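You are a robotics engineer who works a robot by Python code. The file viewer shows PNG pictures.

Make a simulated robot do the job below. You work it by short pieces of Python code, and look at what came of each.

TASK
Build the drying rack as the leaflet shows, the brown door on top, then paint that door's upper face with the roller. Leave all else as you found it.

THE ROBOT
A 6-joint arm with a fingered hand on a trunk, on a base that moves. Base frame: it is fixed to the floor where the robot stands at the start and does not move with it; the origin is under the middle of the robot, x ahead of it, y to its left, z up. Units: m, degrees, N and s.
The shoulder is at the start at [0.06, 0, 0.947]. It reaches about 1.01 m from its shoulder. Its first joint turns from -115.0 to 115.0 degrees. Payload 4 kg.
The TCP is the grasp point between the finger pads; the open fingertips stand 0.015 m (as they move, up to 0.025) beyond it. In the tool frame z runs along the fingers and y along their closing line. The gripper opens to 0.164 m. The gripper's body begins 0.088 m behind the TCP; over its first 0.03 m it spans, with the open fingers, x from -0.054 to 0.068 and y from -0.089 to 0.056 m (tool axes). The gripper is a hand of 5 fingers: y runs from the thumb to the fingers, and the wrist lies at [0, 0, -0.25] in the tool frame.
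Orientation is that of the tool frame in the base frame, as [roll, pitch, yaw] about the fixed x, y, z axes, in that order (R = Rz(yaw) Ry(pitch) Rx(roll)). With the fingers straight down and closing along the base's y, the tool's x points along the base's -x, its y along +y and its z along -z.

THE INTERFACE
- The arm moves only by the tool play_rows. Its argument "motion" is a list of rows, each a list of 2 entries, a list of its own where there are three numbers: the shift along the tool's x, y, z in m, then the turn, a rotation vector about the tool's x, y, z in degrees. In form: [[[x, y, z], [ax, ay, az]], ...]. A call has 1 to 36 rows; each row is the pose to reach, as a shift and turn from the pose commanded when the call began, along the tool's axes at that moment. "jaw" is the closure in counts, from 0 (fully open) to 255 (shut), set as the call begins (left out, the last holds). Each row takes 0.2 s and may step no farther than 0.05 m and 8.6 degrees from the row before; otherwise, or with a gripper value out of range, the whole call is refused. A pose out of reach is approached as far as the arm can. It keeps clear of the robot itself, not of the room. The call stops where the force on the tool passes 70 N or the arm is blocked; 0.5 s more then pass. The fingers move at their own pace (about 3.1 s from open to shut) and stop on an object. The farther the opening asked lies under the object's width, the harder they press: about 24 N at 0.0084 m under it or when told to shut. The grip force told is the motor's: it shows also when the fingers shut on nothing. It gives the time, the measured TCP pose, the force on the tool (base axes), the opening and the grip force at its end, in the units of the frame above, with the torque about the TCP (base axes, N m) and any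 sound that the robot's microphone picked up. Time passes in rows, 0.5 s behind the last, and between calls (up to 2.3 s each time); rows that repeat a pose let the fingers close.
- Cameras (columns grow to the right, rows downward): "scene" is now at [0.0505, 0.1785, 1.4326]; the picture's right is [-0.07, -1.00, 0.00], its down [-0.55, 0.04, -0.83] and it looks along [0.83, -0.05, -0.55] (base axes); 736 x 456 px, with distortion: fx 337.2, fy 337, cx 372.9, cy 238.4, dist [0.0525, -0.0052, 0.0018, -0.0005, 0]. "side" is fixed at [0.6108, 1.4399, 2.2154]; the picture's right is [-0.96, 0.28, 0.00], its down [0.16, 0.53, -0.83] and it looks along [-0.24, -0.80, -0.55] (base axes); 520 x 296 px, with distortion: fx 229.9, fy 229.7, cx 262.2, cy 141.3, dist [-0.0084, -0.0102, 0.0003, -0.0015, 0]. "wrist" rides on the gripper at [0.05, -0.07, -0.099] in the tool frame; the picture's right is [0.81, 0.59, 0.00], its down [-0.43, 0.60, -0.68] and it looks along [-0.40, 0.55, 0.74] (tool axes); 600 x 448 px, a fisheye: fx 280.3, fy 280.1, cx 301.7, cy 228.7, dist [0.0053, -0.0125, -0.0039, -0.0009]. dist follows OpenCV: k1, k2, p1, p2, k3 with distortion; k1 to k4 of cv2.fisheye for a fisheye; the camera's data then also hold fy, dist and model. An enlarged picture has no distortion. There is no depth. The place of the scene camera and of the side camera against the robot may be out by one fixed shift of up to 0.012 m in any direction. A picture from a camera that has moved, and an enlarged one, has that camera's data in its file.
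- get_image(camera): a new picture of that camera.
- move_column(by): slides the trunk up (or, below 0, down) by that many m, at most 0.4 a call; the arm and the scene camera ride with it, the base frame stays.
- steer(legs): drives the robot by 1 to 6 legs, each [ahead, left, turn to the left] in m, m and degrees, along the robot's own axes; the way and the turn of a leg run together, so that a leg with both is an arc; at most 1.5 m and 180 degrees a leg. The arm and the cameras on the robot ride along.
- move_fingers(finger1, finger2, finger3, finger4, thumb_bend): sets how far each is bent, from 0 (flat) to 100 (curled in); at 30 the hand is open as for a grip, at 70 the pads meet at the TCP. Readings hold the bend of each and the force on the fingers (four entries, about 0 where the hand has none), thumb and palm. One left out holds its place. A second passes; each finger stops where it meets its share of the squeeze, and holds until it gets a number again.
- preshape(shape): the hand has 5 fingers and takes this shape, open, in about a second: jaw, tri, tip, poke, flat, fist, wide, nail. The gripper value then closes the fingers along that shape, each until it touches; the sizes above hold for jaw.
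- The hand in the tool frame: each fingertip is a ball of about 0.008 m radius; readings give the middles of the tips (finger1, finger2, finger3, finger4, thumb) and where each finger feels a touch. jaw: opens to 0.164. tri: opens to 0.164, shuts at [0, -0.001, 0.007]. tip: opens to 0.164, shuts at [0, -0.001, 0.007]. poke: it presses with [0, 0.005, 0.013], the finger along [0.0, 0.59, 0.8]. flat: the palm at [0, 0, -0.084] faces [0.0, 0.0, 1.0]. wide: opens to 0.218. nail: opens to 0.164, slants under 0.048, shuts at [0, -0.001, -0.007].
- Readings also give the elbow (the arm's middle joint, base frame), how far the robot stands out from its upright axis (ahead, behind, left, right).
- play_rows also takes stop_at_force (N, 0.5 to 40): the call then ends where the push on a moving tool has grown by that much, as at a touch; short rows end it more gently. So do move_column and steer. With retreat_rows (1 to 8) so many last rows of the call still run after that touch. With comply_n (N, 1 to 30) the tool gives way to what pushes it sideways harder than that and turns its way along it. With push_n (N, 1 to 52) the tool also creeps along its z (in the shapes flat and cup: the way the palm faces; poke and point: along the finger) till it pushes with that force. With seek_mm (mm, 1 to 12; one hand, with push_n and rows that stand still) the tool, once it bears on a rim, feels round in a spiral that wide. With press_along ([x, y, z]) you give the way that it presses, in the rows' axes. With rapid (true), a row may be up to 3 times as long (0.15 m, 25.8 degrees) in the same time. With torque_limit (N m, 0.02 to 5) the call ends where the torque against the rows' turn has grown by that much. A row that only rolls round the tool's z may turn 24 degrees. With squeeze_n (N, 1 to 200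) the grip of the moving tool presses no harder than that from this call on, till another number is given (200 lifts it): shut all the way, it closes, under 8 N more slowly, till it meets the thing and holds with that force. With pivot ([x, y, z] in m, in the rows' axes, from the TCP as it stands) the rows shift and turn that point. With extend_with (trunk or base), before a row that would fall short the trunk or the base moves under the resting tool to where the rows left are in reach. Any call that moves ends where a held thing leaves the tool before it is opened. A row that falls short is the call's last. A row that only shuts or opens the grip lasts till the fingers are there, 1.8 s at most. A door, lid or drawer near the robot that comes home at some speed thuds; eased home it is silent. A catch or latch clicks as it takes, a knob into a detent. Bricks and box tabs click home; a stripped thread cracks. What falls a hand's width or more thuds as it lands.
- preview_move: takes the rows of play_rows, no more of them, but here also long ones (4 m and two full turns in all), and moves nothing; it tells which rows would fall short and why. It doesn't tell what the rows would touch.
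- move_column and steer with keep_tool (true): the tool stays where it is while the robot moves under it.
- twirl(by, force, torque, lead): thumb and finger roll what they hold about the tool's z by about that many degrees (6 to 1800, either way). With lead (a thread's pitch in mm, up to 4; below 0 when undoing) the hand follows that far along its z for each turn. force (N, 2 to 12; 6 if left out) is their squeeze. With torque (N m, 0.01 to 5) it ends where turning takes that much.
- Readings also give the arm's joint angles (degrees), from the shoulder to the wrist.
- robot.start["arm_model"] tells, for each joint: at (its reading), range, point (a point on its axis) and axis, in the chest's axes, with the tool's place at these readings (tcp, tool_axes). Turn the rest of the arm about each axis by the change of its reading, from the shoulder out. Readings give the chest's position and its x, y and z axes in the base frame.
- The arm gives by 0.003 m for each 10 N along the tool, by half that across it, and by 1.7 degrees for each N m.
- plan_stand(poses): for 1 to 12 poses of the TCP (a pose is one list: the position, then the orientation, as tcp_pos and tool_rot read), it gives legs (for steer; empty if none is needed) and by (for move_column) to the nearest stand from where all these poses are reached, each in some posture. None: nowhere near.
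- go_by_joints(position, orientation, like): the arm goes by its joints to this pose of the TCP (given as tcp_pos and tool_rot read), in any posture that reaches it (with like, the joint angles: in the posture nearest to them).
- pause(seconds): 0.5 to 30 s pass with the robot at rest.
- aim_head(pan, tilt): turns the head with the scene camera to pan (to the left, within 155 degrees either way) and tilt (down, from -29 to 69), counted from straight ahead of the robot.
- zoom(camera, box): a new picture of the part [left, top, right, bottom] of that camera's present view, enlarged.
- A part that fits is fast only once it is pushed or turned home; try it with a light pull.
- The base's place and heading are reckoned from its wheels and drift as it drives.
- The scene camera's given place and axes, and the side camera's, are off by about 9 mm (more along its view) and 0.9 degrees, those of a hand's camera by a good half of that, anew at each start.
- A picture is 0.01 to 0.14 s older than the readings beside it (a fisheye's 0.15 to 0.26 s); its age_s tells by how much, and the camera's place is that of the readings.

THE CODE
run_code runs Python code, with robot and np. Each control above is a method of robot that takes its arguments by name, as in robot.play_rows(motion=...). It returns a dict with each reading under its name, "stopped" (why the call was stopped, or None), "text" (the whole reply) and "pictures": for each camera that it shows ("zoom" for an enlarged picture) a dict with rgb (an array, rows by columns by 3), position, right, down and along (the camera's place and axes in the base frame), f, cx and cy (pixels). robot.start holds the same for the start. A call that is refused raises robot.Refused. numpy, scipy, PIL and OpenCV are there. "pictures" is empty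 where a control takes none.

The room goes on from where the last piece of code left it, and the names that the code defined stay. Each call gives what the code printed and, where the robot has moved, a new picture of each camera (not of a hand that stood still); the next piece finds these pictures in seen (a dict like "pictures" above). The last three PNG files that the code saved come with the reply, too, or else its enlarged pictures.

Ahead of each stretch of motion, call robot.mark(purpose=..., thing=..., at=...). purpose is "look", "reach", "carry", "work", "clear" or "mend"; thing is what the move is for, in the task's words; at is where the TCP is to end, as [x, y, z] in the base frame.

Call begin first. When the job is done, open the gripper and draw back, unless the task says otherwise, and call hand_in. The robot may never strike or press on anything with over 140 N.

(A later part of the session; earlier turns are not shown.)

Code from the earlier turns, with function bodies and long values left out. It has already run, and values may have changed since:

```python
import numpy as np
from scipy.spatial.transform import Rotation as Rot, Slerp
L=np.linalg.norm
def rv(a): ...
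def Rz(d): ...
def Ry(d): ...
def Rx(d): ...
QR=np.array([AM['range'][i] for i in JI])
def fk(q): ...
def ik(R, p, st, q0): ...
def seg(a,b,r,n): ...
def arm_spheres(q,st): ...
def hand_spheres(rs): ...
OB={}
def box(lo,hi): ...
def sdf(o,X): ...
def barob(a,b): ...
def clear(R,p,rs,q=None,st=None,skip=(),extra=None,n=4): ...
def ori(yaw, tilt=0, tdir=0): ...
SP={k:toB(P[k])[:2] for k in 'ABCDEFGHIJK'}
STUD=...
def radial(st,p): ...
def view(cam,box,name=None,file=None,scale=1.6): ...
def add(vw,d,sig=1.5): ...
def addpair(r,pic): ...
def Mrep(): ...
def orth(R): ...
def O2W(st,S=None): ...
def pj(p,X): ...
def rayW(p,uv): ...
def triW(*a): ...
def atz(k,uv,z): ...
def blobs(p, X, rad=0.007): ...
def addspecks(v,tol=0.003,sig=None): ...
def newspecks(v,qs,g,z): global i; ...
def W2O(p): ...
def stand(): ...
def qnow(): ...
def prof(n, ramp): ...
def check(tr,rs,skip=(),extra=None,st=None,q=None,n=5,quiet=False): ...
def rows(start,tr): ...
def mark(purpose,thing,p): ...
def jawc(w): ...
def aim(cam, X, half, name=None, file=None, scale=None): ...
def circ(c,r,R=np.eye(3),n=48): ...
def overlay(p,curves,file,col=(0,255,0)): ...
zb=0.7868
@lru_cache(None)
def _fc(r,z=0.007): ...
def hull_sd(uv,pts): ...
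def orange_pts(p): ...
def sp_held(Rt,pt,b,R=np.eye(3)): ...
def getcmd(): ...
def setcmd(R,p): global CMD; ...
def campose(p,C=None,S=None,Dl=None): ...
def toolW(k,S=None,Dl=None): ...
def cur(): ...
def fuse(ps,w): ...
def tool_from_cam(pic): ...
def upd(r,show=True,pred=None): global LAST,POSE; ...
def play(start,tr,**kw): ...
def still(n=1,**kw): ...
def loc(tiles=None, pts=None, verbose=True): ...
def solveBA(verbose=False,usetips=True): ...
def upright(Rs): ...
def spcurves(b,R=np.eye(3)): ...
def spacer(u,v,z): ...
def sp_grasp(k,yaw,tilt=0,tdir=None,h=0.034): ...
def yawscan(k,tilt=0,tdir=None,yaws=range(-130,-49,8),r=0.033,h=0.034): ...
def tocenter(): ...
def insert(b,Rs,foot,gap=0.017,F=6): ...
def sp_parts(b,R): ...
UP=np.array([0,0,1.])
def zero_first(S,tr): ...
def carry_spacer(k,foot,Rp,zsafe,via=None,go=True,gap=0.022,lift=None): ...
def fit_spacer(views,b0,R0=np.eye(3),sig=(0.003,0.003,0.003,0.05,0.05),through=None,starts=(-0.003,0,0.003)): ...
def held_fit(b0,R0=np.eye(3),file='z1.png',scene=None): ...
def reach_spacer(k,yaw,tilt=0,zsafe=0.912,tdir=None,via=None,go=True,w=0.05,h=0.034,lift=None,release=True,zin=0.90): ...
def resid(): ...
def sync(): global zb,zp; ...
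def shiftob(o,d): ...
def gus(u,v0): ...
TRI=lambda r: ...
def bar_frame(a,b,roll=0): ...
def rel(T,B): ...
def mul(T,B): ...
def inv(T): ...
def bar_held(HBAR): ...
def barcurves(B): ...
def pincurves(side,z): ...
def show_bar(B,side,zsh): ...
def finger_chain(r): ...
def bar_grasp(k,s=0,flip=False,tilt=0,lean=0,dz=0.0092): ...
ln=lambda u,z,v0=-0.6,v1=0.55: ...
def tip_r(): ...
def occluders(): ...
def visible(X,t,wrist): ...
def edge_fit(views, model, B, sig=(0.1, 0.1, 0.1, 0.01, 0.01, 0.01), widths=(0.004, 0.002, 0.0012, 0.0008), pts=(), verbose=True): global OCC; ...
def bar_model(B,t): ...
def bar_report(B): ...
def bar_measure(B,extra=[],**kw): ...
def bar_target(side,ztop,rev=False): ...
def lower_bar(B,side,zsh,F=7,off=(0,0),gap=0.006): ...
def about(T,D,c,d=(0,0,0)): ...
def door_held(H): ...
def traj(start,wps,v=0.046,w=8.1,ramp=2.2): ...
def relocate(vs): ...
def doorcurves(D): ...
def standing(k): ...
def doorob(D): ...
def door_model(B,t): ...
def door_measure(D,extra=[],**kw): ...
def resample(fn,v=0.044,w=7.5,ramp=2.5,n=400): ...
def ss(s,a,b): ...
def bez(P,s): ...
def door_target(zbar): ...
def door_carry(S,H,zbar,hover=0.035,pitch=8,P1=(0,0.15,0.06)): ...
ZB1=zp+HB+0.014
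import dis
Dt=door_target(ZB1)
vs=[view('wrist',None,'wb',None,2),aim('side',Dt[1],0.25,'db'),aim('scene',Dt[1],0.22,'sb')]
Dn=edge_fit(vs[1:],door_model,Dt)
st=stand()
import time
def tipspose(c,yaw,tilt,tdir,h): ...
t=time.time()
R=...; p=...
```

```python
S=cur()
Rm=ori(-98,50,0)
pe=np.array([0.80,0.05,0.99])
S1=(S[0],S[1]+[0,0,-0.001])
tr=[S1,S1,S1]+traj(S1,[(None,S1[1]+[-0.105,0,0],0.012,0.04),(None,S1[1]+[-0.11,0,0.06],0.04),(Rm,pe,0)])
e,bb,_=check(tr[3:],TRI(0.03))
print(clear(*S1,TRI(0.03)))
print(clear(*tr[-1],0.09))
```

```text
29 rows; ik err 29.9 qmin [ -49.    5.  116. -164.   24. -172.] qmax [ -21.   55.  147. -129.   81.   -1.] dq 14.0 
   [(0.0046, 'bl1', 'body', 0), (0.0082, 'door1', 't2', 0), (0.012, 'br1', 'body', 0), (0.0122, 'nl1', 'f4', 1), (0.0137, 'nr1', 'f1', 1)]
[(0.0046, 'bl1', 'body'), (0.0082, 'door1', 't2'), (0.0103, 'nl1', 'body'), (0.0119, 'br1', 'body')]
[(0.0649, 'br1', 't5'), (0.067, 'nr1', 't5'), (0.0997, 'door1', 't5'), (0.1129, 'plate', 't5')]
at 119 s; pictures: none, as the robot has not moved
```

```python
print(fk(qnow())[:2])
def fkW(q,st=None):
    st=st or stand();o=fk(np.array(q));R,p=o[0],o[1]
    return Rz(st[2])@R,Rz(st[2])@p+[st[0],st[1],st[3]]
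print(fkW(qnow()),cur())
st=stand()
for y in [-106,-34,38]:
    for dy in [-12,-6,0,6,12]:
        T=sp_grasp('G',y+dy,15,5,0.036);print(y+dy,ik(*T,st,[-3,44,94,0,42,-y-90])[0].round(0),clear(*T,0.033,skip=('G','bench'))[:2])
for y in range(-70,10,8):
    T=tipspose(np.r_[STUD['fl'],ZB1],y,15,24,0.036);q,e=ik(*T,st,[-24,69,24,0,72,-66-y]);print(y,q.round(0),round(e,4),clear(*T,0.031,q=q)[:3])
```

```text
(array([[-0.0152, -0.124 ,  0.9922],
       [-0.9999, -0.    , -0.0153],
       [ 0.0019, -0.9923, -0.1239]]), array([ 0.6364,  0.2559, -0.2527]))
(array([[-0.0168, -0.124 ,  0.9921],
       [-0.9999,  0.0002, -0.0169],
       [ 0.0019, -0.9923, -0.1239]]), array([0.9099, 0.1558, 0.8766])) (array([[-0.017 , -0.1264,  0.9918],
       [-0.9998, -0.0039, -0.0176],
       [ 0.0061, -0.992 , -0.1263]]), array([0.9093, 0.1539, 0.8734]))
-118 [ -2.  38. 108.   2.  19.  28.] [(0.0104, 'brown', 'f4'), (0.0216, 'E', 'f2')]
-112 [ -2.  38. 108.   2.  19.  22.] [(0.0141, 'brown', 'f4'), (0.025, 'E', 'f2')]
-106 [ -2.  38. 108.   2.  19.  16.] [(0.0182, 'brown', 'f4'), (0.0288, 'E', 'f2')]
-100 [ -2.  38. 108.   2.  19.  10.] [(0.0226, 'brown', 'f4'), (0.0252, 'E', 'f3')]
-94 [ -2.  38. 108.   2.  19.   4.] [(0.0217, 'E', 'f3'), (0.0273, 'brown', 'f4')]
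-46 [ -2.  38. 108.   2.  19. -44.] [(0.0104, 'brown', 'f5'), (0.0216, 'E', 'f3')]
-40 [ -2.  38. 108.   2.  19. -50.] [(0.0141, 'brown', 'f5'), (0.025, 'E', 'f3')]
-34 [ -2.  38. 108.   2.  19. -56.] [(0.0182, 'brown', 'f5'), (0.0288, 'E', 'f3')]
-28 [ -2.  38. 108.   2.  19. -62.] [(0.0226, 'brown', 'f5'), (0.0252, 'E', 'f4')]
-22 [ -2.  38. 108.   2.  19. -68.] [(0.0217, 'E', 'f4'), (0.0273, 'brown', 'f5')]
26 [  -2.   38.  108.    2.   19. -116.] [(0.0104, 'brown', 'f1'), (0.0216, 'E', 'f4')]
32 [  -2.   38.  108.    2.   19. -122.] [(0.0141, 'brown', 'f1'), (0.025, 'E', 'f4')]
38 [  -2.   38.  108.    2.   19. -128.] [(0.0182, 'brown', 'f1'), (0.0288, 'E', 'f4')]
44 [  -2.   38.  108.    2.   19. -134.] [(0.0226, 'brown', 'f1'), (0.0252, 'E', 'f5')]
50 [  -2.   38.  108.    2.   19. -140.] [(0.0217, 'E', 'f5'), (0.0273, 'brown', 'f1')]
Traceback (most recent call last):
  File "code87", line 11, in <module>
    T=tipspose(np.r_[STUD['fl'],ZB1],y,15,24,0.036);q,e=ik(*T,st,[-24,69,24,0,72,-66-y]);print(y,q.round(0),round(e,4),clear(*T,0.031,q=q)[:3])
                                                                                                                       ~~~~~^^^^^^^^^^^^^^
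TypeError: 'NoneType' object is not subscriptable
at 119 s; pictures: none, as the robot has not moved
```

```python
for y in range(-70,10,8):
    T=tipspose(np.r_[STUD['fl'],ZB1],y,15,24,0.036);q,e=ik(*T,st,[-24,69,24,0,72,-66-y]);print(y,q.round(0),round(e,4),clear(*T,0.031,q=q,st=st))
```

```text
-70 [-24.  71.  32.   0.  61.   4.] 0.0 [(0.004, 'door1', 't5'), (0.0178, 'fl1', 't5'), (0.0187, 'bl1', 't5'), (0.0385, 'sill', 'body')]
-62 [-24.  71.  32.   0.  61.  -4.] 0.0 [(0.0044, 'door1', 't5'), (0.0179, 'fl1', 't5'), (0.0187, 'bl1', 't5'), (0.0388, 'sill', 'body')]
-54 [-24.  71.  32.   0.  61. -12.] 0.0 [(0.0055, 'door1', 't5'), (0.018, 'fl1', 't5'), (0.0191, 'bl1', 't5'), (0.0386, 'sill', 'body')]
-46 [-24.  71.  32.   0.  61. -20.] 0.0 [(0.0072, 'door1', 't5'), (0.0182, 'fl1', 't5'), (0.0199, 'bl1', 't5'), (0.0387, 'sill', 'body')]
-38 [-24.  71.  32.   0.  61. -28.] 0.0 [(0.0061, 'door1', 't1'), (0.0185, 'fl1', 't5'), (0.021, 'bl1', 't1'), (0.0387, 'sill', 'body')]
-30 [-24.  71.  32.   0.  61. -36.] 0.0 [(0.0053, 'door1', 't1'), (0.019, 'fl1', 't1'), (0.0202, 'bl1', 't1'), (0.0386, 'sill', 'body')]
-22 [-24.  71.  32.   0.  61. -44.] 0.0 [(0.0047, 'door1', 't1'), (0.0185, 'fl1', 't1'), (0.0196, 'bl1', 't1'), (0.0388, 'sill', 'body')]
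-14 [-24.  71.  32.   0.  61. -52.] 0.0 [(0.0042, 'door1', 't1'), (0.0182, 'fl1', 't1'), (0.0192, 'bl1', 't1'), (0.0385, 'sill', 'body')]
-6 [-24.  71.  32.   0.  61. -60.] 0.0 [(0.0039, 'door1', 't1'), (0.018, 'fl1', 't1'), (0.0189, 'bl1', 't1'), (0.039, 'sill', 'body')]
2 [-24.  71.  32.   0.  61. -68.] 0.0 [(0.004, 'door1', 't1'), (0.0178, 'fl1', 't1'), (0.0187, 'bl1', 't1'), (0.0385, 'sill', 'body')]
at 119 s; pictures: none, as the robot has not moved
```

```python
def jpath(S,T,qa,qb,P,s0=0,s1=1,**kw):
    Ra=fkW(qa)[0];Rb=fkW(qb)[0];ea=Rot.from_matrix(S[0]@Ra.T).as_rotvec();eb=Rot.from_matrix(T[0]@Rb.T).as_rotvec()
    def fn(s):
        a=ss(s,s0,s1);return rv(ea*(1-a)+eb*a)@fkW(qa+(qb-qa)*a)[0],bez(P,s)
    return resample(fn,n=200,**kw)
S=cur();S1=(S[0],S[1]+[0,0,-0.001])
TG=sp_grasp('G',-28,14,5,0.036);qG=ik(TG[0],TG[1]+UP*0.09,st,[-2,38,108,2,19,-62])[0];print(qG)
pw=S1[1]+[-0.105,0,0.0]
qa=ik(S1[0],pw+UP*0.05,st,qnow())[0];print(qa)
qm=qa+(qG-qa)*0.5;Rm=fkW(qm)[0];pm=np.array([0.83,0.05,1.01]);qm2=ik(Rm,pm,st,qm)[0];print(qm2,fkW(qm)[1])
# straight out, then up and round
def fn(s):
    if s<0.3: return S1[0],S1[1]+(pw+[0.02,0,0]-S1[1])*s/0.3
    t=(s-0.3)/0.7;a=ss(t,0.3,1.0)
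    ea=Rot.from_matrix(S[0]@fkW(qa)[0].T).as_rotvec()
    return rv(ea*(1-a))@fkW(qa+(qm-qa)*a)[0],bez([pw+[0.02,0,0],pw+[-0.015,0,0],pw+[-0.01,0,0.03],pw+[-0.01,0,0.13],pm],t)
tr=[S1,S1,S1]+resample(fn,v=0.04)
e,bb,q1=check(tr[3:],TRI(0.03))
print(clear(*tr[-1],0.09))
tr2=jpath(tr[-1],TG,qm2,qG,[pm,pm+[0.03,-0.07,0],TG[1]+[-0.02,0,0.16],TG[1]+[-0.01,0,0.08],TG[1]],0,0.7)
check(tr2,0.033,q=qm2,skip=('G',))
```

```text
[ -2.4162  27.7735 107.8598   1.2776  30.4268 -60.7002]
[ -49.0925   44.3983  131.6891 -129.5288   80.1952   -3.3992]
[-36.7171  31.1369  99.7836 -47.1781  74.944  -50.4868] [ 0.788  -0.0856  0.8727]
17 rows; ik err 3.8 qmin [ -55.   31.   99. -139.   74.  -50.] qmax [-37.  55. 129. -47.  81.  -1.] dq 10.0 
   [(0.0045, 'bl1', 'body', 0), (0.0078, 'leaf', 'arm', 9), (0.0082, 'door1', 't2', 0), (0.0116, 'nl1', 'f4', 1), (0.0119, 'br1', 'body', 0)]
[(0.0615, 'door1', 't3'), (0.0761, 'nr1', 't3'), (0.078, 'br1', 't3'), (0.1267, 'bl1', 't3')]
15 rows; ik err 0.0 qmin [-36.  24.  99. -47.  21. -63.] qmax [ -2.  38. 110.   2.  74. -51.] dq 7.0 
   [(0.019, 'bench', 't1', 14), (0.023, 'brown', 'f5', 14), (0.0248, 'E', 'f4', 14), (0.0366, 'door1', 'f2', 13), (0.0366, 'stick2', 'f5', 14)]
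at 119 s; pictures: none, as the robot has not moved
```

```python
def ikw(p,qw,q0,st=None):
    q=np.array(q0,float);q[3:]=qw
    for it in range(20):
        R,x=fkW(q,st);e=p-x
        if L(e)<1e-5: break
        J=np.array([(fkW(q+np.eye(6)[i]*0.01,st)[1]-x)/0.01 for i in range(3)]).T
        q[:3]+=np.clip(np.linalg.solve(J,e),-15,15)
    return R,q
def dense(fn,n=120):
    ps=[fn(s) for s in np.linspace(0,1,n)];sl=Slerp(np.linspace(0,1,n),Rot.from_matrix([p[0] for p in ps]));X=np.array([p[1] for p in ps])
    return lambda s:(sl(min(max(s,0),1)).as_matrix(),np.array([np.interp(s,np.linspace(0,1,n),X[:,i]) for i in range(3)]))
def wpath(P,QW,q0,ease=(0,1)):
    # TCP along a Bezier, wrist joints along another
    q=[np.array(q0,float)]
    def fn(s):
        p=bez(P,s);R,q[0]=ikw(p,bez(QW,ss(s,*ease)),q[0]);return R,p
    return dense(fn)
pa=S1[1]+[-0.08,0,0];qa=ik(S1[0],pa,st,qnow())[0];print(qa)
pm=np.array([0.85,0.03,1.0])
f2=wpath([pa,pa+[-0.03,0,0],pa+[-0.025,0,0.03],pa+[-0.025,0,0.12],pm],[qa[3:],[qa[3]+5,60,qa[5]-3],[-100,42,-18],[-60,38,-36]],qa,(0.0,1))
fn=lambda s:(S1[0],S1[1]+(pa-S1[1])*s/0.3) if s<0.3 else f2((s-0.3)/0.7)
tr=[S1,S1,S1]+resample(fn,v=0.04)
e,bb,q1=check(tr[3:],TRI(0.03));print(q1)
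print(clear(*tr[-1],0.09))
qm=ik(*tr[-1],st,[-25,30,110,-60,38,-36])[0]
tr2=jpath(tr[-1],TG,qm,qG,[pm,pm+[0.02,-0.06,0],TG[1]+[-0.02,0,0.16],TG[1]+[-0.01,0,0.08],TG[1]],0,0.7)
check(tr2,0.033,q=qm,skip=('G',))
for T in tr: print(T[1].round(3),T[0][:,2].round(2),clear(*T,TRI(0.03))[:2])
```

```text
[ -46.0863   53.4311  124.6966 -132.7003   81.       -1.7576]
16 rows; ik err 0.0 qmin [ -49.   15.  116. -139.   38.  -36.] qmax [-29.  55. 130. -60.  81.  -2.] dq 9.0 
   [(0.0045, 'bl1', 'body', 0), (0.0082, 'door1', 't2', 0), (0.0116, 'nl1', 'f4', 1), (0.0119, 'br1', 'body', 0), (0.0135, 'nr1', 'f1', 1)]
[-28.5803  14.9285 121.3662 -60.      38.     -36.    ]
[(0.0542, 'nr1', 't2'), (0.0656, 'br1', 't2'), (0.0721, 'door1', 't2'), (0.1244, 'plate', 't2')]
13 rows; ik err 0.0 qmin [-27.  15. 107. -60.  21. -61.] qmax [ -2.  38. 121.   2.  38. -37.] dq 9.0 
   [(0.019, 'bench', 't1', 12), (0.023, 'brown', 'f5', 12), (0.0248, 'E', 'f4', 12), (0.0366, 'door1', 'f2', 11), (0.0366, 'stick2', 'f5', 12)]
[0.909 0.154 0.872] [ 0.99 -0.02 -0.13] [(0.0046, 'bl1', 'body'), (0.0082, 'door1', 't2')]
[0.909 0.154 0.872] [ 0.99 -0.02 -0.13] [(0.0046, 'bl1', 'body'), (0.0082, 'door1', 't2')]
[0.909 0.154 0.872] [ 0.99 -0.02 -0.13] [(0.0046, 'bl1', 'body'), (0.0082, 'door1', 't2')]
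[0.902 0.154 0.872] [ 0.99 -0.02 -0.13] [(0.0045, 'bl1', 'body'), (0.0082, 'door1', 't2')]
[0.879 0.154 0.872] [ 0.99 -0.02 -0.13] [(0.0082, 'door1', 't2'), (0.0116, 'nl1', 'f4')]
[0.844 0.154 0.872] [ 0.99 -0.02 -0.13] [(0.0083, 'door1', 't2'), (0.0145, 'nl1', 'f3')]
[0.815 0.154 0.877] [ 0.98 -0.02 -0.2 ] [(0.0224, 'bl1', 'f3'), (0.0239, 'nl1', 'f3')]
[0.809 0.153 0.891] [ 0.95 -0.06 -0.3 ] [(0.0221, 'bl1', 'f3'), (0.0273, 'nl1', 'f3')]
[0.807 0.151 0.905] [ 0.91 -0.11 -0.39] [(0.0242, 'bl1', 'f3'), (0.0317, 'br1', 'f2')]
[0.807 0.147 0.918] [ 0.87 -0.16 -0.46] [(0.0328, 'bl1', 'f3'), (0.0366, 'door1', 't3')]
[0.808 0.143 0.931] [ 0.83 -0.2  -0.52] [(0.0419, 'door1', 't3'), (0.0451, 'nl1', 'f3')]
[0.811 0.136 0.943] [ 0.78 -0.23 -0.58] [(0.0492, 'door1', 't3'), (0.0532, 'nr1', 't2')]
[0.813 0.129 0.955] [ 0.73 -0.25 -0.63] [(0.0579, 'door1', 't3'), (0.0579, 'nr1', 't2')]
[0.817 0.118 0.966] [ 0.68 -0.26 -0.68] [(0.063, 'nr1', 't2'), (0.0676, 'door1', 't3')]
[0.822 0.105 0.977] [ 0.64 -0.27 -0.72] [(0.0688, 'nr1', 't2'), (0.0761, 'door1', 't2')]
[0.83  0.085 0.988] [ 0.59 -0.28 -0.76] [(0.0761, 'nr1', 't2'), (0.0829, 'door1', 't2')]
[0.84  0.057 0.997] [ 0.56 -0.29 -0.78] [(0.0843, 'nr1', 'f2'), (0.0879, 'door1', 't2')]
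[0.848 0.037 0.999] [ 0.54 -0.31 -0.78] [(0.0883, 'nr1', 'f2'), (0.089, 'door1', 't2')]
[0.85 0.03 1.  ] [ 0.54 -0.32 -0.78] [(0.0891, 'door1', 't2'), (0.0899, 'nr1', 'f2')]
at 119 s; pictures: none, as the robot has not moved
```

```python
Ra=Ry(4)@S1[0];qa=ik(Ra,pa,st,qnow())[0];print(qa)
f2=wpath([pa,pa+[-0.03,0,0],pa+[-0.025,0,0.03],pa+[-0.025,0,0.12],pm],[qa[3:],[qa[3]+5,58,qa[5]-3],[-100,42,-18],[-60,38,-36]],qa,(0.0,1))
fn=lambda s:(Ry(4*ss(s,0.1,0.3))@S1[0],S1[1]+(pa-S1[1])*s/0.3) if s<0.3 else f2((s-0.3)/0.7)
tr=[S1,S1,S1]+resample(fn,v=0.035)
e,bb,q1=check(tr[3:],TRI(0.03))
if e<0.5 and bb[0][0]>0.003:
    mark('clear','white door 1',pm)
    r=play(S,tr,jaw=jawc(0.044))
    mark('reach','spacer',TG[1])
    upd(robot.preshape(shape='jaw'))
    Dt=door_target(ZB1)
    vs=[aim('side',Dt[1],0.25,'db'),aim('scene',Dt[1],0.22,'sb')]
    for p,f in zip(vs,['z2.png','z3.png']): overlay(p,[c@Dt[0].T+Dt[1] for c in door_model(Dt,campose(p)[1])],f)
```

```text
[ -45.7532   50.81    125.9269 -132.7838   76.4712   -2.8717]
16 rows; ik err 0.0 qmin [ -48.   15.  116. -139.   38.  -36.] qmax [-29.  55. 131. -60.  78.  -3.] dq 9.0 
   [(0.0045, 'bl1', 'body', 0), (0.0082, 'door1', 't2', 0), (0.0115, 'nl1', 'f4', 1), (0.0119, 'br1', 'body', 0), (0.0137, 'nr1', 'f1', 1)]
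t 123.8 stop None p [0.8501 0.0304 1.0006] F [-0.4 -0.6  0.6] M [-0.01 -0.01  0.  ] w 0.0438 gf 0.1 bend [0.0, 59.0, 59.0, 0.0, 59.0] ff [0.0, 0.0, 0.0, 0.0, 0.1, 0.0] q [-28.7  15.  120.6 -58.2  38.4 -37.9] chest z 1.1311
   read-pred [0.2 0.5 1.8] [ 0.13  0.67 -0.02]
   off target [0.1 0.4 0.6]
t 124.7 stop None p [0.8503 0.031  1.0012] F [ 0.3 -0.8  0. ] M [ 0.02  0.03 -0.02] w 0.1564 gf 0.3 bend [30.0, 31.0, 31.0, 30.0, 32.0] ff [0.0, 0.0, 0.0, 0.1, 0.0, 0.0] q [-28.7  15.  120.6 -58.2  38.4 -37.8] chest z 1.1311
at 125 s; pictures: scene, wrist, side, z2.png, z3.png
```

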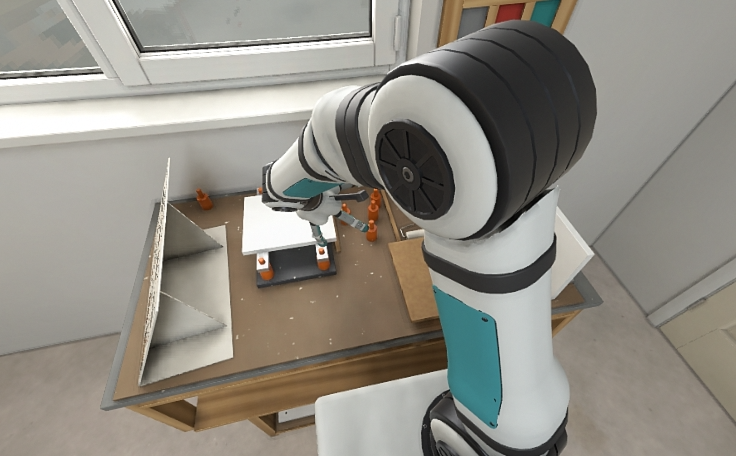

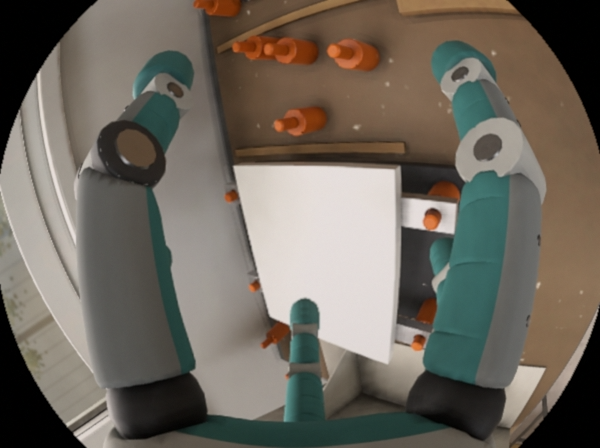

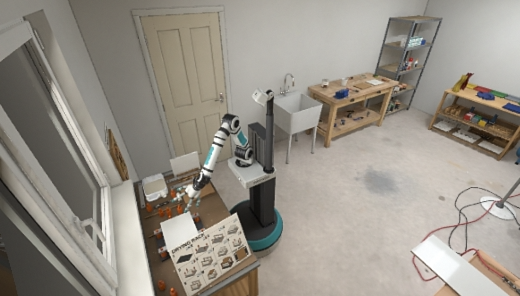

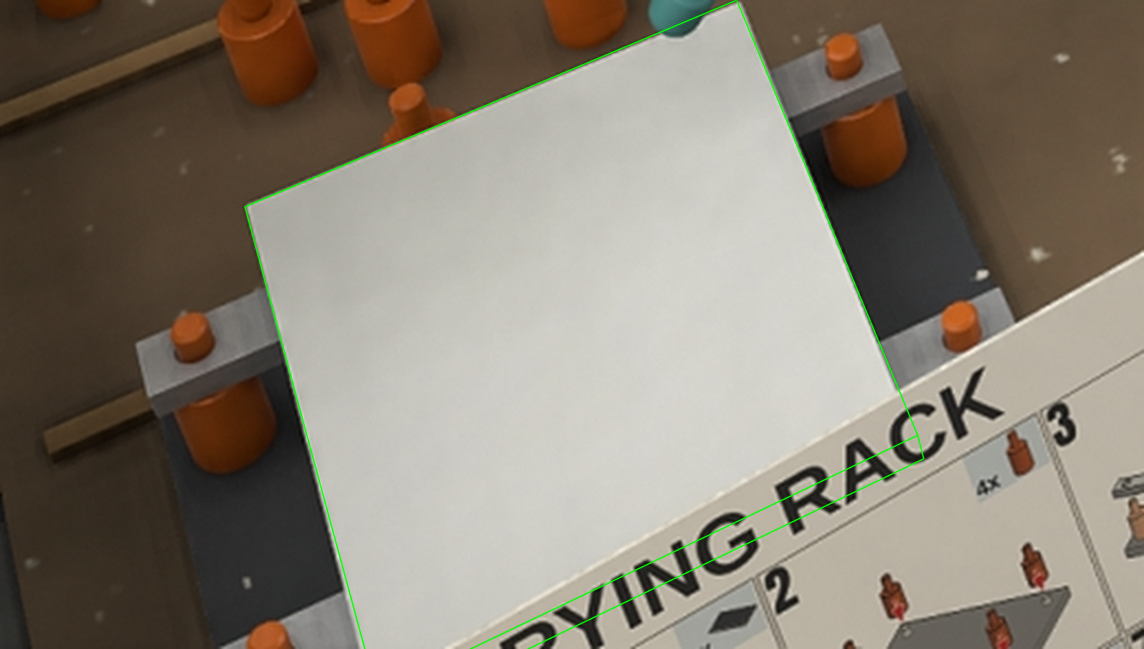

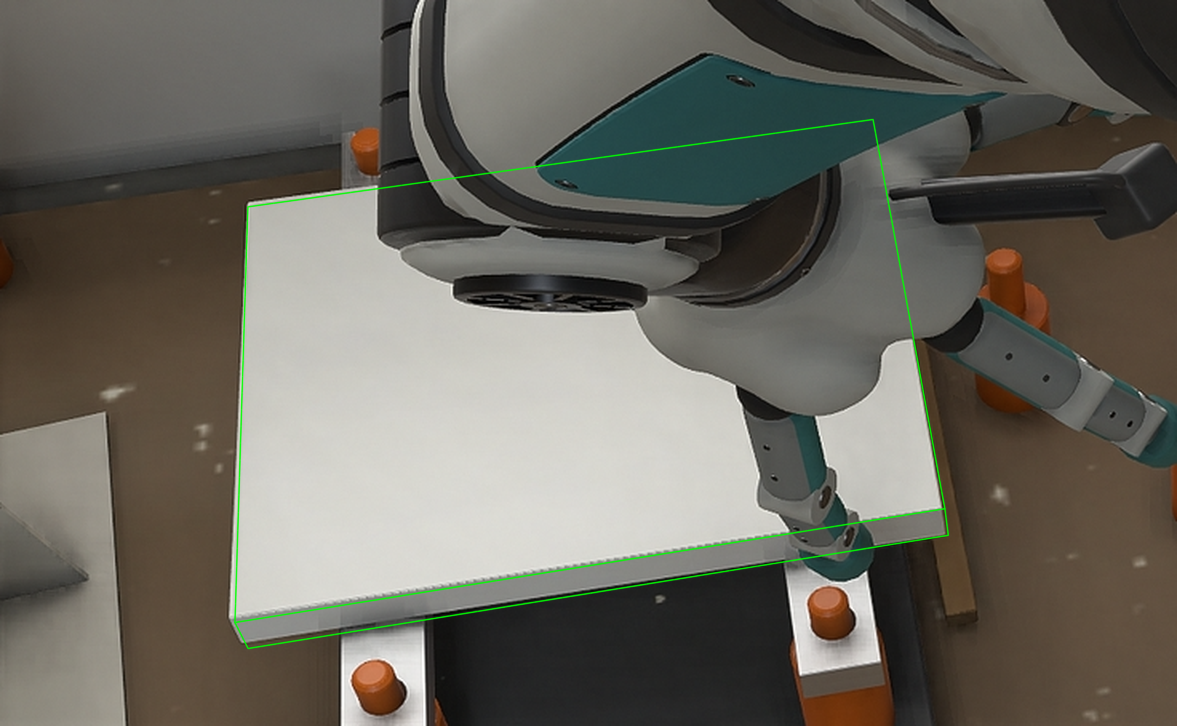

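```python
def check_close(tr,r0,r1,skip=(),rate=0.082/3.1):
    o=[]
    for i,T in enumerate(tr):
        r=max(r1,r0-rate*0.2*(i+1)*0.9);o+=[(c[0],c[1],c[2],i) for c in clear(*T,r,skip=skip)[:1]]
    o.sort();print('  closing',o[:3]);return o[0][0]
loc()
S=cur();qm=qnow()
tr2=jpath(S,TG,qm,qG,[S[1],S[1]+[0.02,-0.06,0],TG[1]+[-0.02,0,0.17],TG[1]+[-0.01,0,0.09],TG[1]],0,0.7,v=0.025,w=6)
e,bb,_=check(tr2,0.033,skip=('G',));m=check_close(tr2,0.09,0.033,skip=('G',))
if e<0.5 and m>0.006:
    mark('reach','spacer',TG[1])
    play(S,tr2,jaw=jawc(0.05),squeeze_n=20);loc()
    p=view('wrist',[190,110,420,340],None,None,1.2);overlay(p,spcurves(np.r_[SP['G'],zb]),'z1.png');print('   off grasp',((cur()[1]-TG[1])*1000).round(1))
```

```text
loc 9 specks rms 0.67 delta [-1.2  1.3 -0.2] [ 0.02 -0.03 -0.01] sd [0.4 0.4 0.3] p [0.8491 0.0323 1.001 ]
18 rows; ik err 0.0 qmin [-28.  15. 107. -58.  20. -61.] qmax [ -3.  38. 121.   2.  39. -38.] dq 7.0 
   [(0.019, 'bench', 't1', 17), (0.023, 'brown', 'f5', 17), (0.0248, 'E', 'f4', 17), (0.0366, 'door1', 'f2', 15), (0.0366, 'stick2', 'f5', 17)]
  closing [(0.019, 'bench', 't1', 17), (0.0234, 'bench', 't1', 16), (0.0295, 'brown', 'f5', 15)]
t 128.9 stop None p [ 0.9067 -0.0767  0.8278] F [0.  0.1 0.5] M [-0.02  0.01 -0.02] w 0.0492 gf 0.1 bend [58.0, 58.0, 58.0, 58.0, 58.0] ff [0.0, 0.0, 0.0, 0.1, 0.0, 0.1] q [ -2.3  38.5 106.6   2.1  20.8 -61.8] chest z 1.13
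   off target [ 5.1 -3.4 -1.9]
   loc: too few specks
   off grasp [ 5.1 -3.4 -1.9]
at 129 s; pictures: scene, wrist, side, z1.png
```

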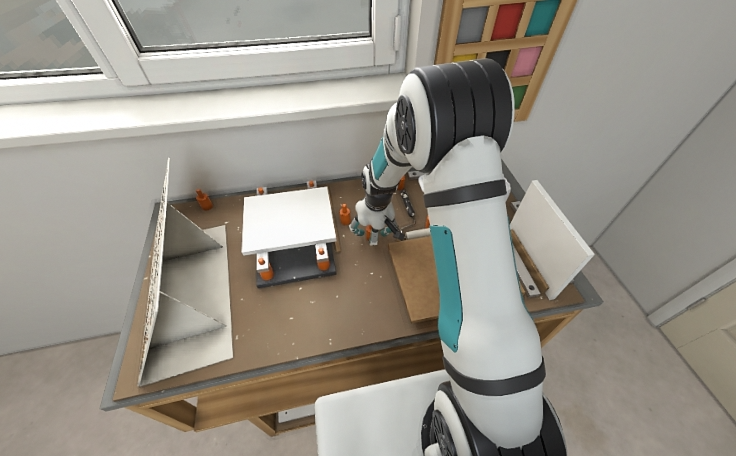

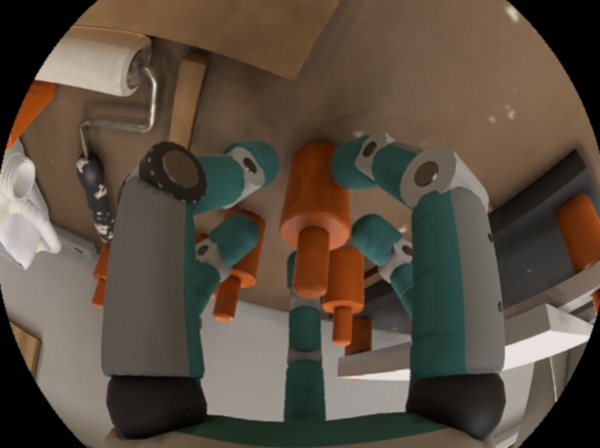

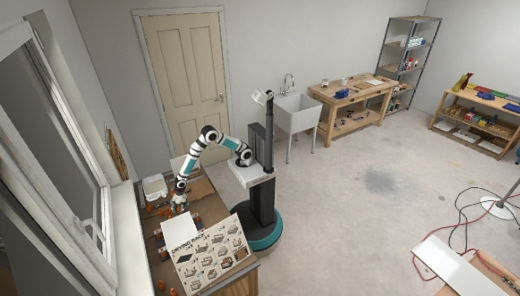

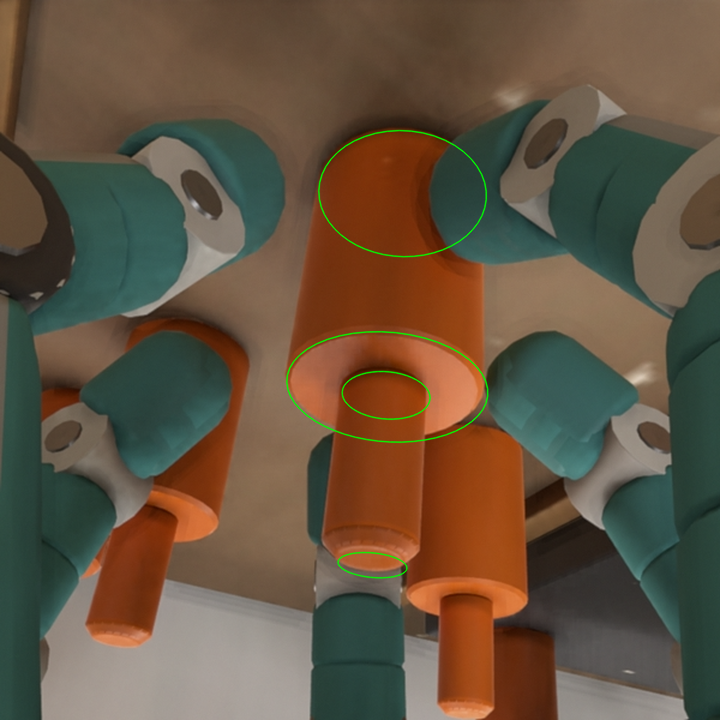

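```python
def carry2(k,foot,dpsi,zsafe,h,via=None,go=True,gap=0.022,lift=None,Rp=None,fit=True):
    S=cur();b0=np.r_[SP[k],zb]
    if fit: b0,_=fit_spacer([view('wrist',[190,110,420,340],None,None,1.8)],b0,sig=(0.003,0.003,0.003,0.003,0.003))
    ob=OB.pop(k);G=(S[0],b0+UP*h-S[0][:,2]*0.007);print('  centre by',((G[1]-S[1])*1000).round(1))
    if L(G[1]-S[1])<0.0025: G=S;pre=[S];c=S[1]+S[0][:,2]*0.007;b0=np.r_[c[:2],b0[2]]
    else: pre=[G]*4
    ex=sp_held(*G,b0);hb=(b0-G[1])@G[0];Rp=Rz(dpsi)@G[0] if Rp is None else Rp
    hov=np.array(foot)+UP*gap-Rp@hb
    w=[(None,np.r_[G[1][:2],zsafe] if lift is None else lift,0.025)]+(via or [])+[(Rp,np.r_[hov[:2],max(zsafe-0.01,hov[2]+0.01)],0.04),(Rp,hov,0,0.03)]
    t=traj(G,w);e,bb,_=check(t[1:],0.022,extra=ex,skip=('bench',))
    if not go or e>0.5 or bb[0][0]<0.003: OB[k]=ob;print('NOT MOVED');return
    SP.pop(k);mark('carry','spacer',hov-UP*gap)
    play(S,pre+t,jaw=255);loc();Rt,pt=cur()
    return held_fit(pt+Rt@hb,Rt@G[0].T@(Rz(-dpsi)))
def pinview(name,z,b=None,Rs=None):
    X=np.r_[STUD[name],z];cs=[circ(X+UP*0.014,0.0062),circ(X,0.007)]
    if b is not None: cs+=spcurves(b,Rs)
    overlay(aim('side',X+UP*0.02,0.15),cs,'z2.png');overlay(aim('scene',X+UP*0.02,0.12),cs,'z3.png')
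    overlay(view('wrist',[190,80,420,310],None,None,1.4),cs,'z1.png')
foot=np.r_[STUD['fl'],ZB1]
o=carry2('G',foot,15,0.955,0.036,via=[])
if o: b,Rs=o;pinview('fl',ZB1,b,Rs)
```

```text
fit 978 [367] base [ 0.9051 -0.0728  0.785 ] lean deg [-0.   0.1]
  centre by [-3.2  3.7  0. ]
13 rows; ik err 0.0 qmin [-24.  26.  26.  -1.  24. -60.] qmax [ -3.  73. 108.   1.  67. -52.] dq 15.0 
   [(0.008, 'fl1', 'held', 12), (0.022, 'bl1', 'held', 12), (0.0221, 'door1', 'held', 12), (0.0289, 'sill', 'body', 12), (0.0387, 'E', 'f4', 0)]
t 132.9 stop None p [1.0738 0.2275 0.9324] F [0.9 0.7 0.4] M [-0.01  0.01  0.01] w 0.0257 gf 20.0 bend [64.0, 64.0, 64.0, 64.0, 64.0] ff [15.9, 19.0, 18.4, 18.9, 18.5, 0.1] q [-24.3  70.1  30.5  -1.1  65.3 -52.6] chest z 1.1293
   >> ['touch: [[0.0149, -0.0053, 0.007], [0.0103, 0.0132, 0.0059], [-0.0103, 0.0143, 0.0044], [-0.015, -0.004, 0.0061], [0.0005, -0.0144, 0.0069]]']
   off target [-3.7  0.4  3.7]
   loc: too few specks
  fit 529 [352] base [1.0778 0.2303 0.891 ] lean deg [-2.1 -0.9]
  in hand [ 5.2 -1.9 41.3]
at 133 s; pictures: scene, wrist, side, z2.png, z3.png, z1.png
```

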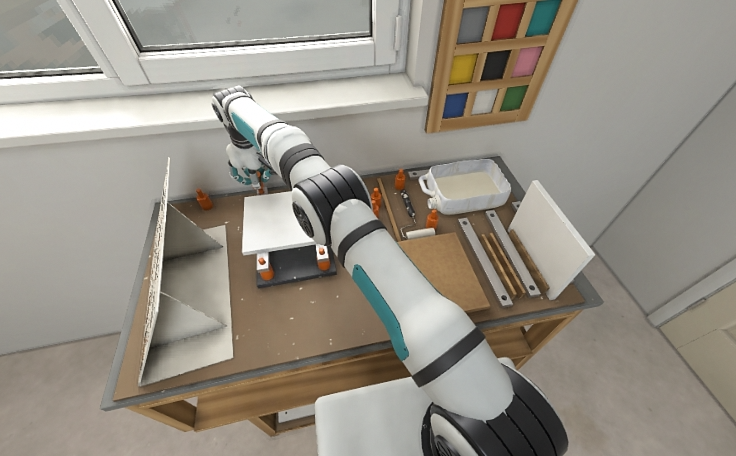

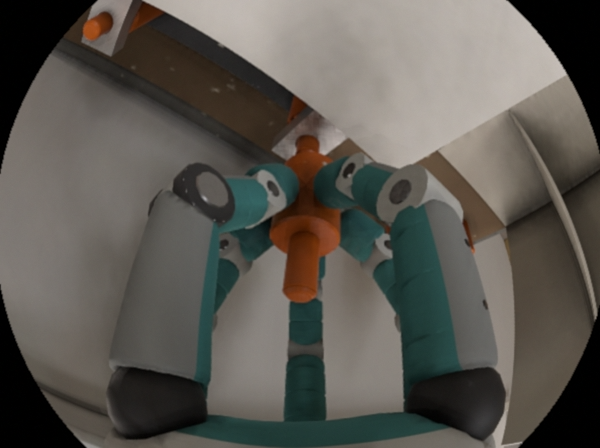

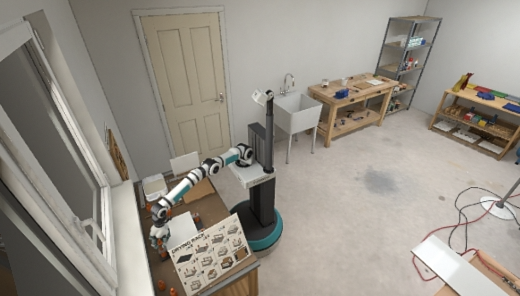

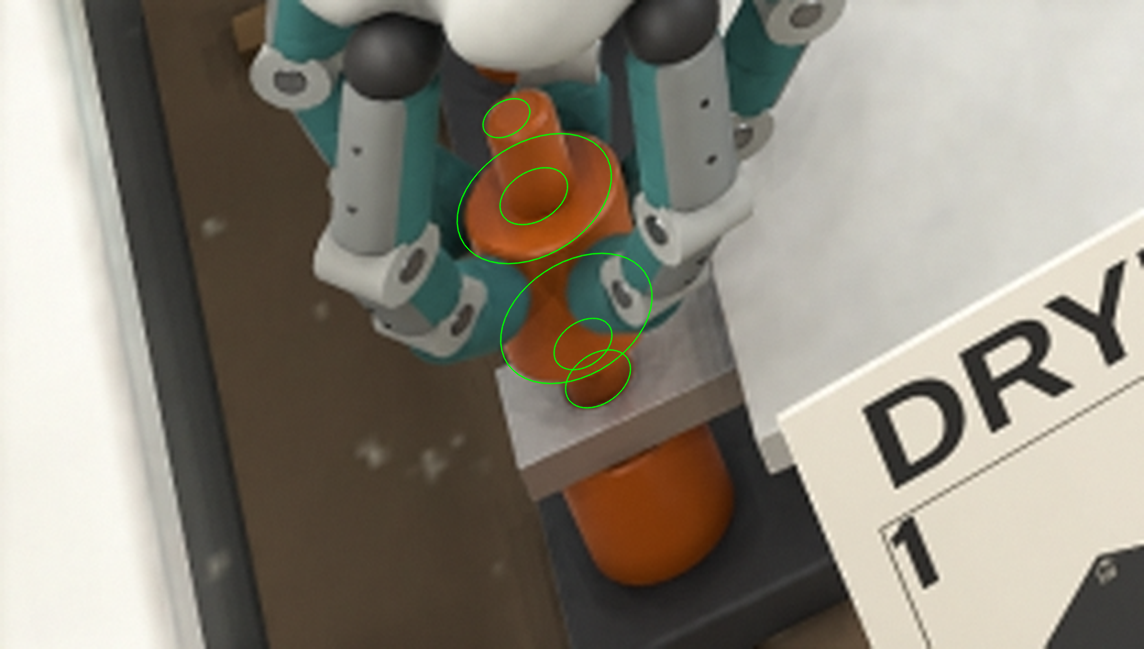

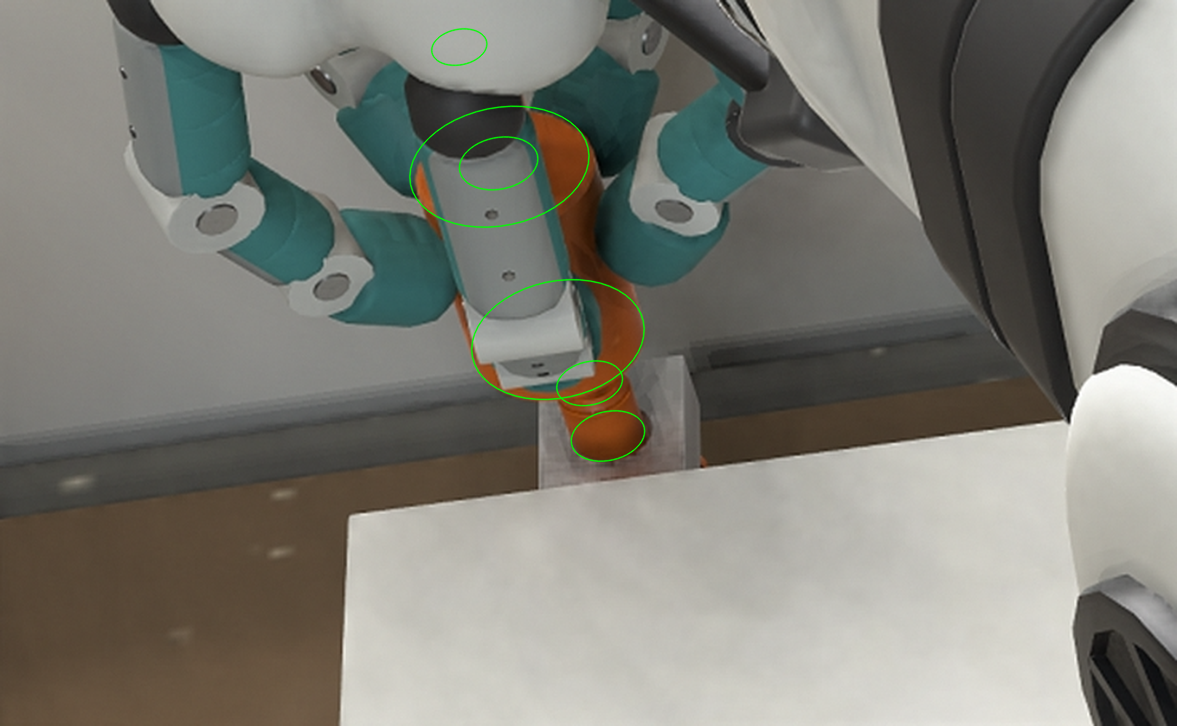

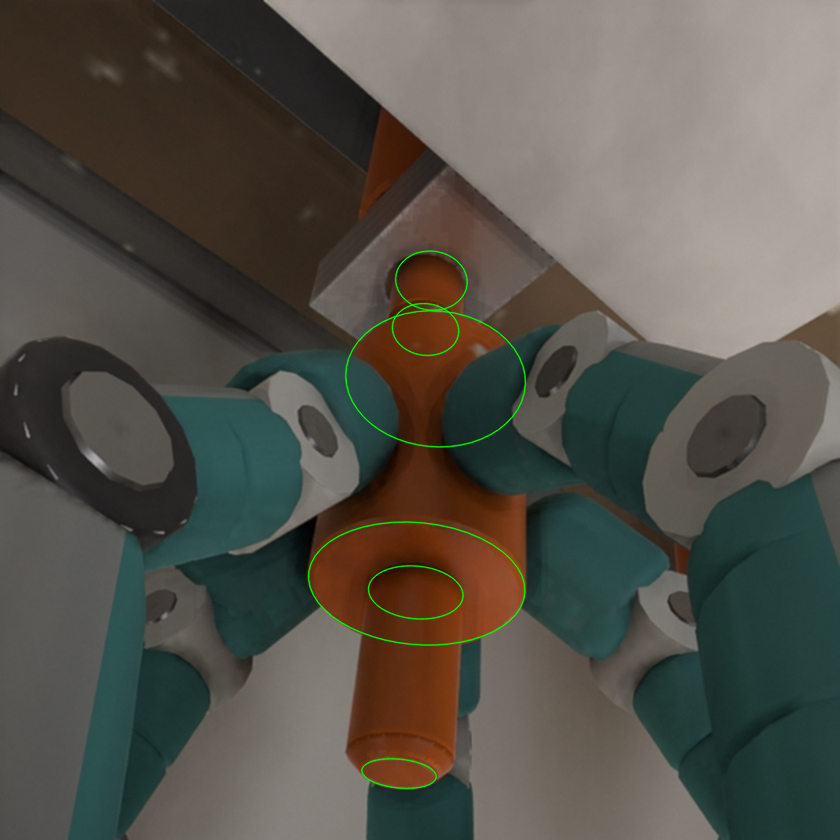

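```python
X=foot+UP*0.04
vs=[aim('side',X,0.15),aim('scene',X,0.1)]
b2,Rs2=fit_spacer(vs,b,Rs,sig=(0.004,0.004,0.004,0.04,0.04))
cs=[circ(foot+UP*0.014,0.0062),circ(foot,0.007)]+spcurves(b2,Rs2)
overlay(vs[0],cs,'z2.png');overlay(vs[1],cs,'z3.png')
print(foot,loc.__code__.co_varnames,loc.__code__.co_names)
dis.dis(insert)
```

```text
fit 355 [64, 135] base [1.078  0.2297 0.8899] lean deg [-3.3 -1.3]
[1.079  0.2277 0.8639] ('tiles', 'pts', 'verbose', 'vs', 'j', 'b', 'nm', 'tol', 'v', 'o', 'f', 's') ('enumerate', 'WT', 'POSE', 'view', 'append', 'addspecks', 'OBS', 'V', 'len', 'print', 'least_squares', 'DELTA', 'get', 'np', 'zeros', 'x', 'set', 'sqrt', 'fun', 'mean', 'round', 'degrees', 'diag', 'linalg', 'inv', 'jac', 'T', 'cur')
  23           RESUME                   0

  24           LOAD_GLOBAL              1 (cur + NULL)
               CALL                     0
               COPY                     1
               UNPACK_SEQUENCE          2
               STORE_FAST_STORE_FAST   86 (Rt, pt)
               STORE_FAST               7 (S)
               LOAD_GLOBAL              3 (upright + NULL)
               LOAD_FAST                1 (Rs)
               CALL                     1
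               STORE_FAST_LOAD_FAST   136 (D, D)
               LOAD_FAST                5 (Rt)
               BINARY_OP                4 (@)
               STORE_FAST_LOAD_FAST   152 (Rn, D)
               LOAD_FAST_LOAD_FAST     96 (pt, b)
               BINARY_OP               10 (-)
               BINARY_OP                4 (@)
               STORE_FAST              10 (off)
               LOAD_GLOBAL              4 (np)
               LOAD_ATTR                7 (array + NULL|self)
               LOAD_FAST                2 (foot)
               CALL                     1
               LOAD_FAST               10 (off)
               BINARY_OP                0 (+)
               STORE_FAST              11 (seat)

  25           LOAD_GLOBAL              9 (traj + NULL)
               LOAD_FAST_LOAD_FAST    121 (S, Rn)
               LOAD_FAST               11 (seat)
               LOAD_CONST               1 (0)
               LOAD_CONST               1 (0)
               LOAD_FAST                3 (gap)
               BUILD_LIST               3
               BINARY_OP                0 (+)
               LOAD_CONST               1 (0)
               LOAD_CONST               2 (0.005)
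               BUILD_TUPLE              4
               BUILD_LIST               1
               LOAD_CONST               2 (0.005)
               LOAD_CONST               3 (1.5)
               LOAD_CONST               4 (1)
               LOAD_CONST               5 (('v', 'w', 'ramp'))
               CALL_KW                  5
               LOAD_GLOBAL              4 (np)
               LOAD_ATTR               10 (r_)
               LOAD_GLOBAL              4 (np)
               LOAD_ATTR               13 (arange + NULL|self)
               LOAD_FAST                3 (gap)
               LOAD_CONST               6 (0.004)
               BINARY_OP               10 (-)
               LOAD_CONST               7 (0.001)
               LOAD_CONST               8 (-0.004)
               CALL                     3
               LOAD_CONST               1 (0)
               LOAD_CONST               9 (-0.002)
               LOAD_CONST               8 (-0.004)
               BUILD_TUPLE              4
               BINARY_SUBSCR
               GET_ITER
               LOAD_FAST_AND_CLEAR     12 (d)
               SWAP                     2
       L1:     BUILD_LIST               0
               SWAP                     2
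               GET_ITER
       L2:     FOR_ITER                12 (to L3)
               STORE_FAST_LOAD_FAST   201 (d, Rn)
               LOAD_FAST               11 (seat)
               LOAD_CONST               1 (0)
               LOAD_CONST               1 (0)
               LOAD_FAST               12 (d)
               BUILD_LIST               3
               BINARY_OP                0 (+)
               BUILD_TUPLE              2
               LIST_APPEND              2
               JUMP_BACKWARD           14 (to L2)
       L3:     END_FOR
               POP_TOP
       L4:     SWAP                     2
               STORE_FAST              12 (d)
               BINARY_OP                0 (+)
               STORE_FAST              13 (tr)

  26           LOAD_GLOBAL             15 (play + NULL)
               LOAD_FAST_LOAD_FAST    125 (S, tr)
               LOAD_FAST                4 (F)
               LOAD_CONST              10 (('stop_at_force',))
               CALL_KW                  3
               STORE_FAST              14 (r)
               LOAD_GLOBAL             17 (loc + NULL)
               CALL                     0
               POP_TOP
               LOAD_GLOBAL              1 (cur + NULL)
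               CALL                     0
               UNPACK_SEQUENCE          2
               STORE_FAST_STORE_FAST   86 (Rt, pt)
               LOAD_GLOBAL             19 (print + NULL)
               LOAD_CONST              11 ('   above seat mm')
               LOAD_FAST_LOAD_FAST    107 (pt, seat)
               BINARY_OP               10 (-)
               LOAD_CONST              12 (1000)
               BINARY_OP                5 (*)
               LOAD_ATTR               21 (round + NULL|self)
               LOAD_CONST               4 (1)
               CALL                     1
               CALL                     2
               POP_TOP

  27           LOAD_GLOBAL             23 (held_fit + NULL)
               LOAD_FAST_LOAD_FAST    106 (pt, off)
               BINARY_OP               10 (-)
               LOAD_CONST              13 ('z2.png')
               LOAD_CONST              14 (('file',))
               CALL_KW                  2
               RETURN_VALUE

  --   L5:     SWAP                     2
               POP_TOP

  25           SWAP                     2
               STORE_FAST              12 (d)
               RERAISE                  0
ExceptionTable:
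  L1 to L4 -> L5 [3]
at 133 s; pictures: z2.png, z3.png
```

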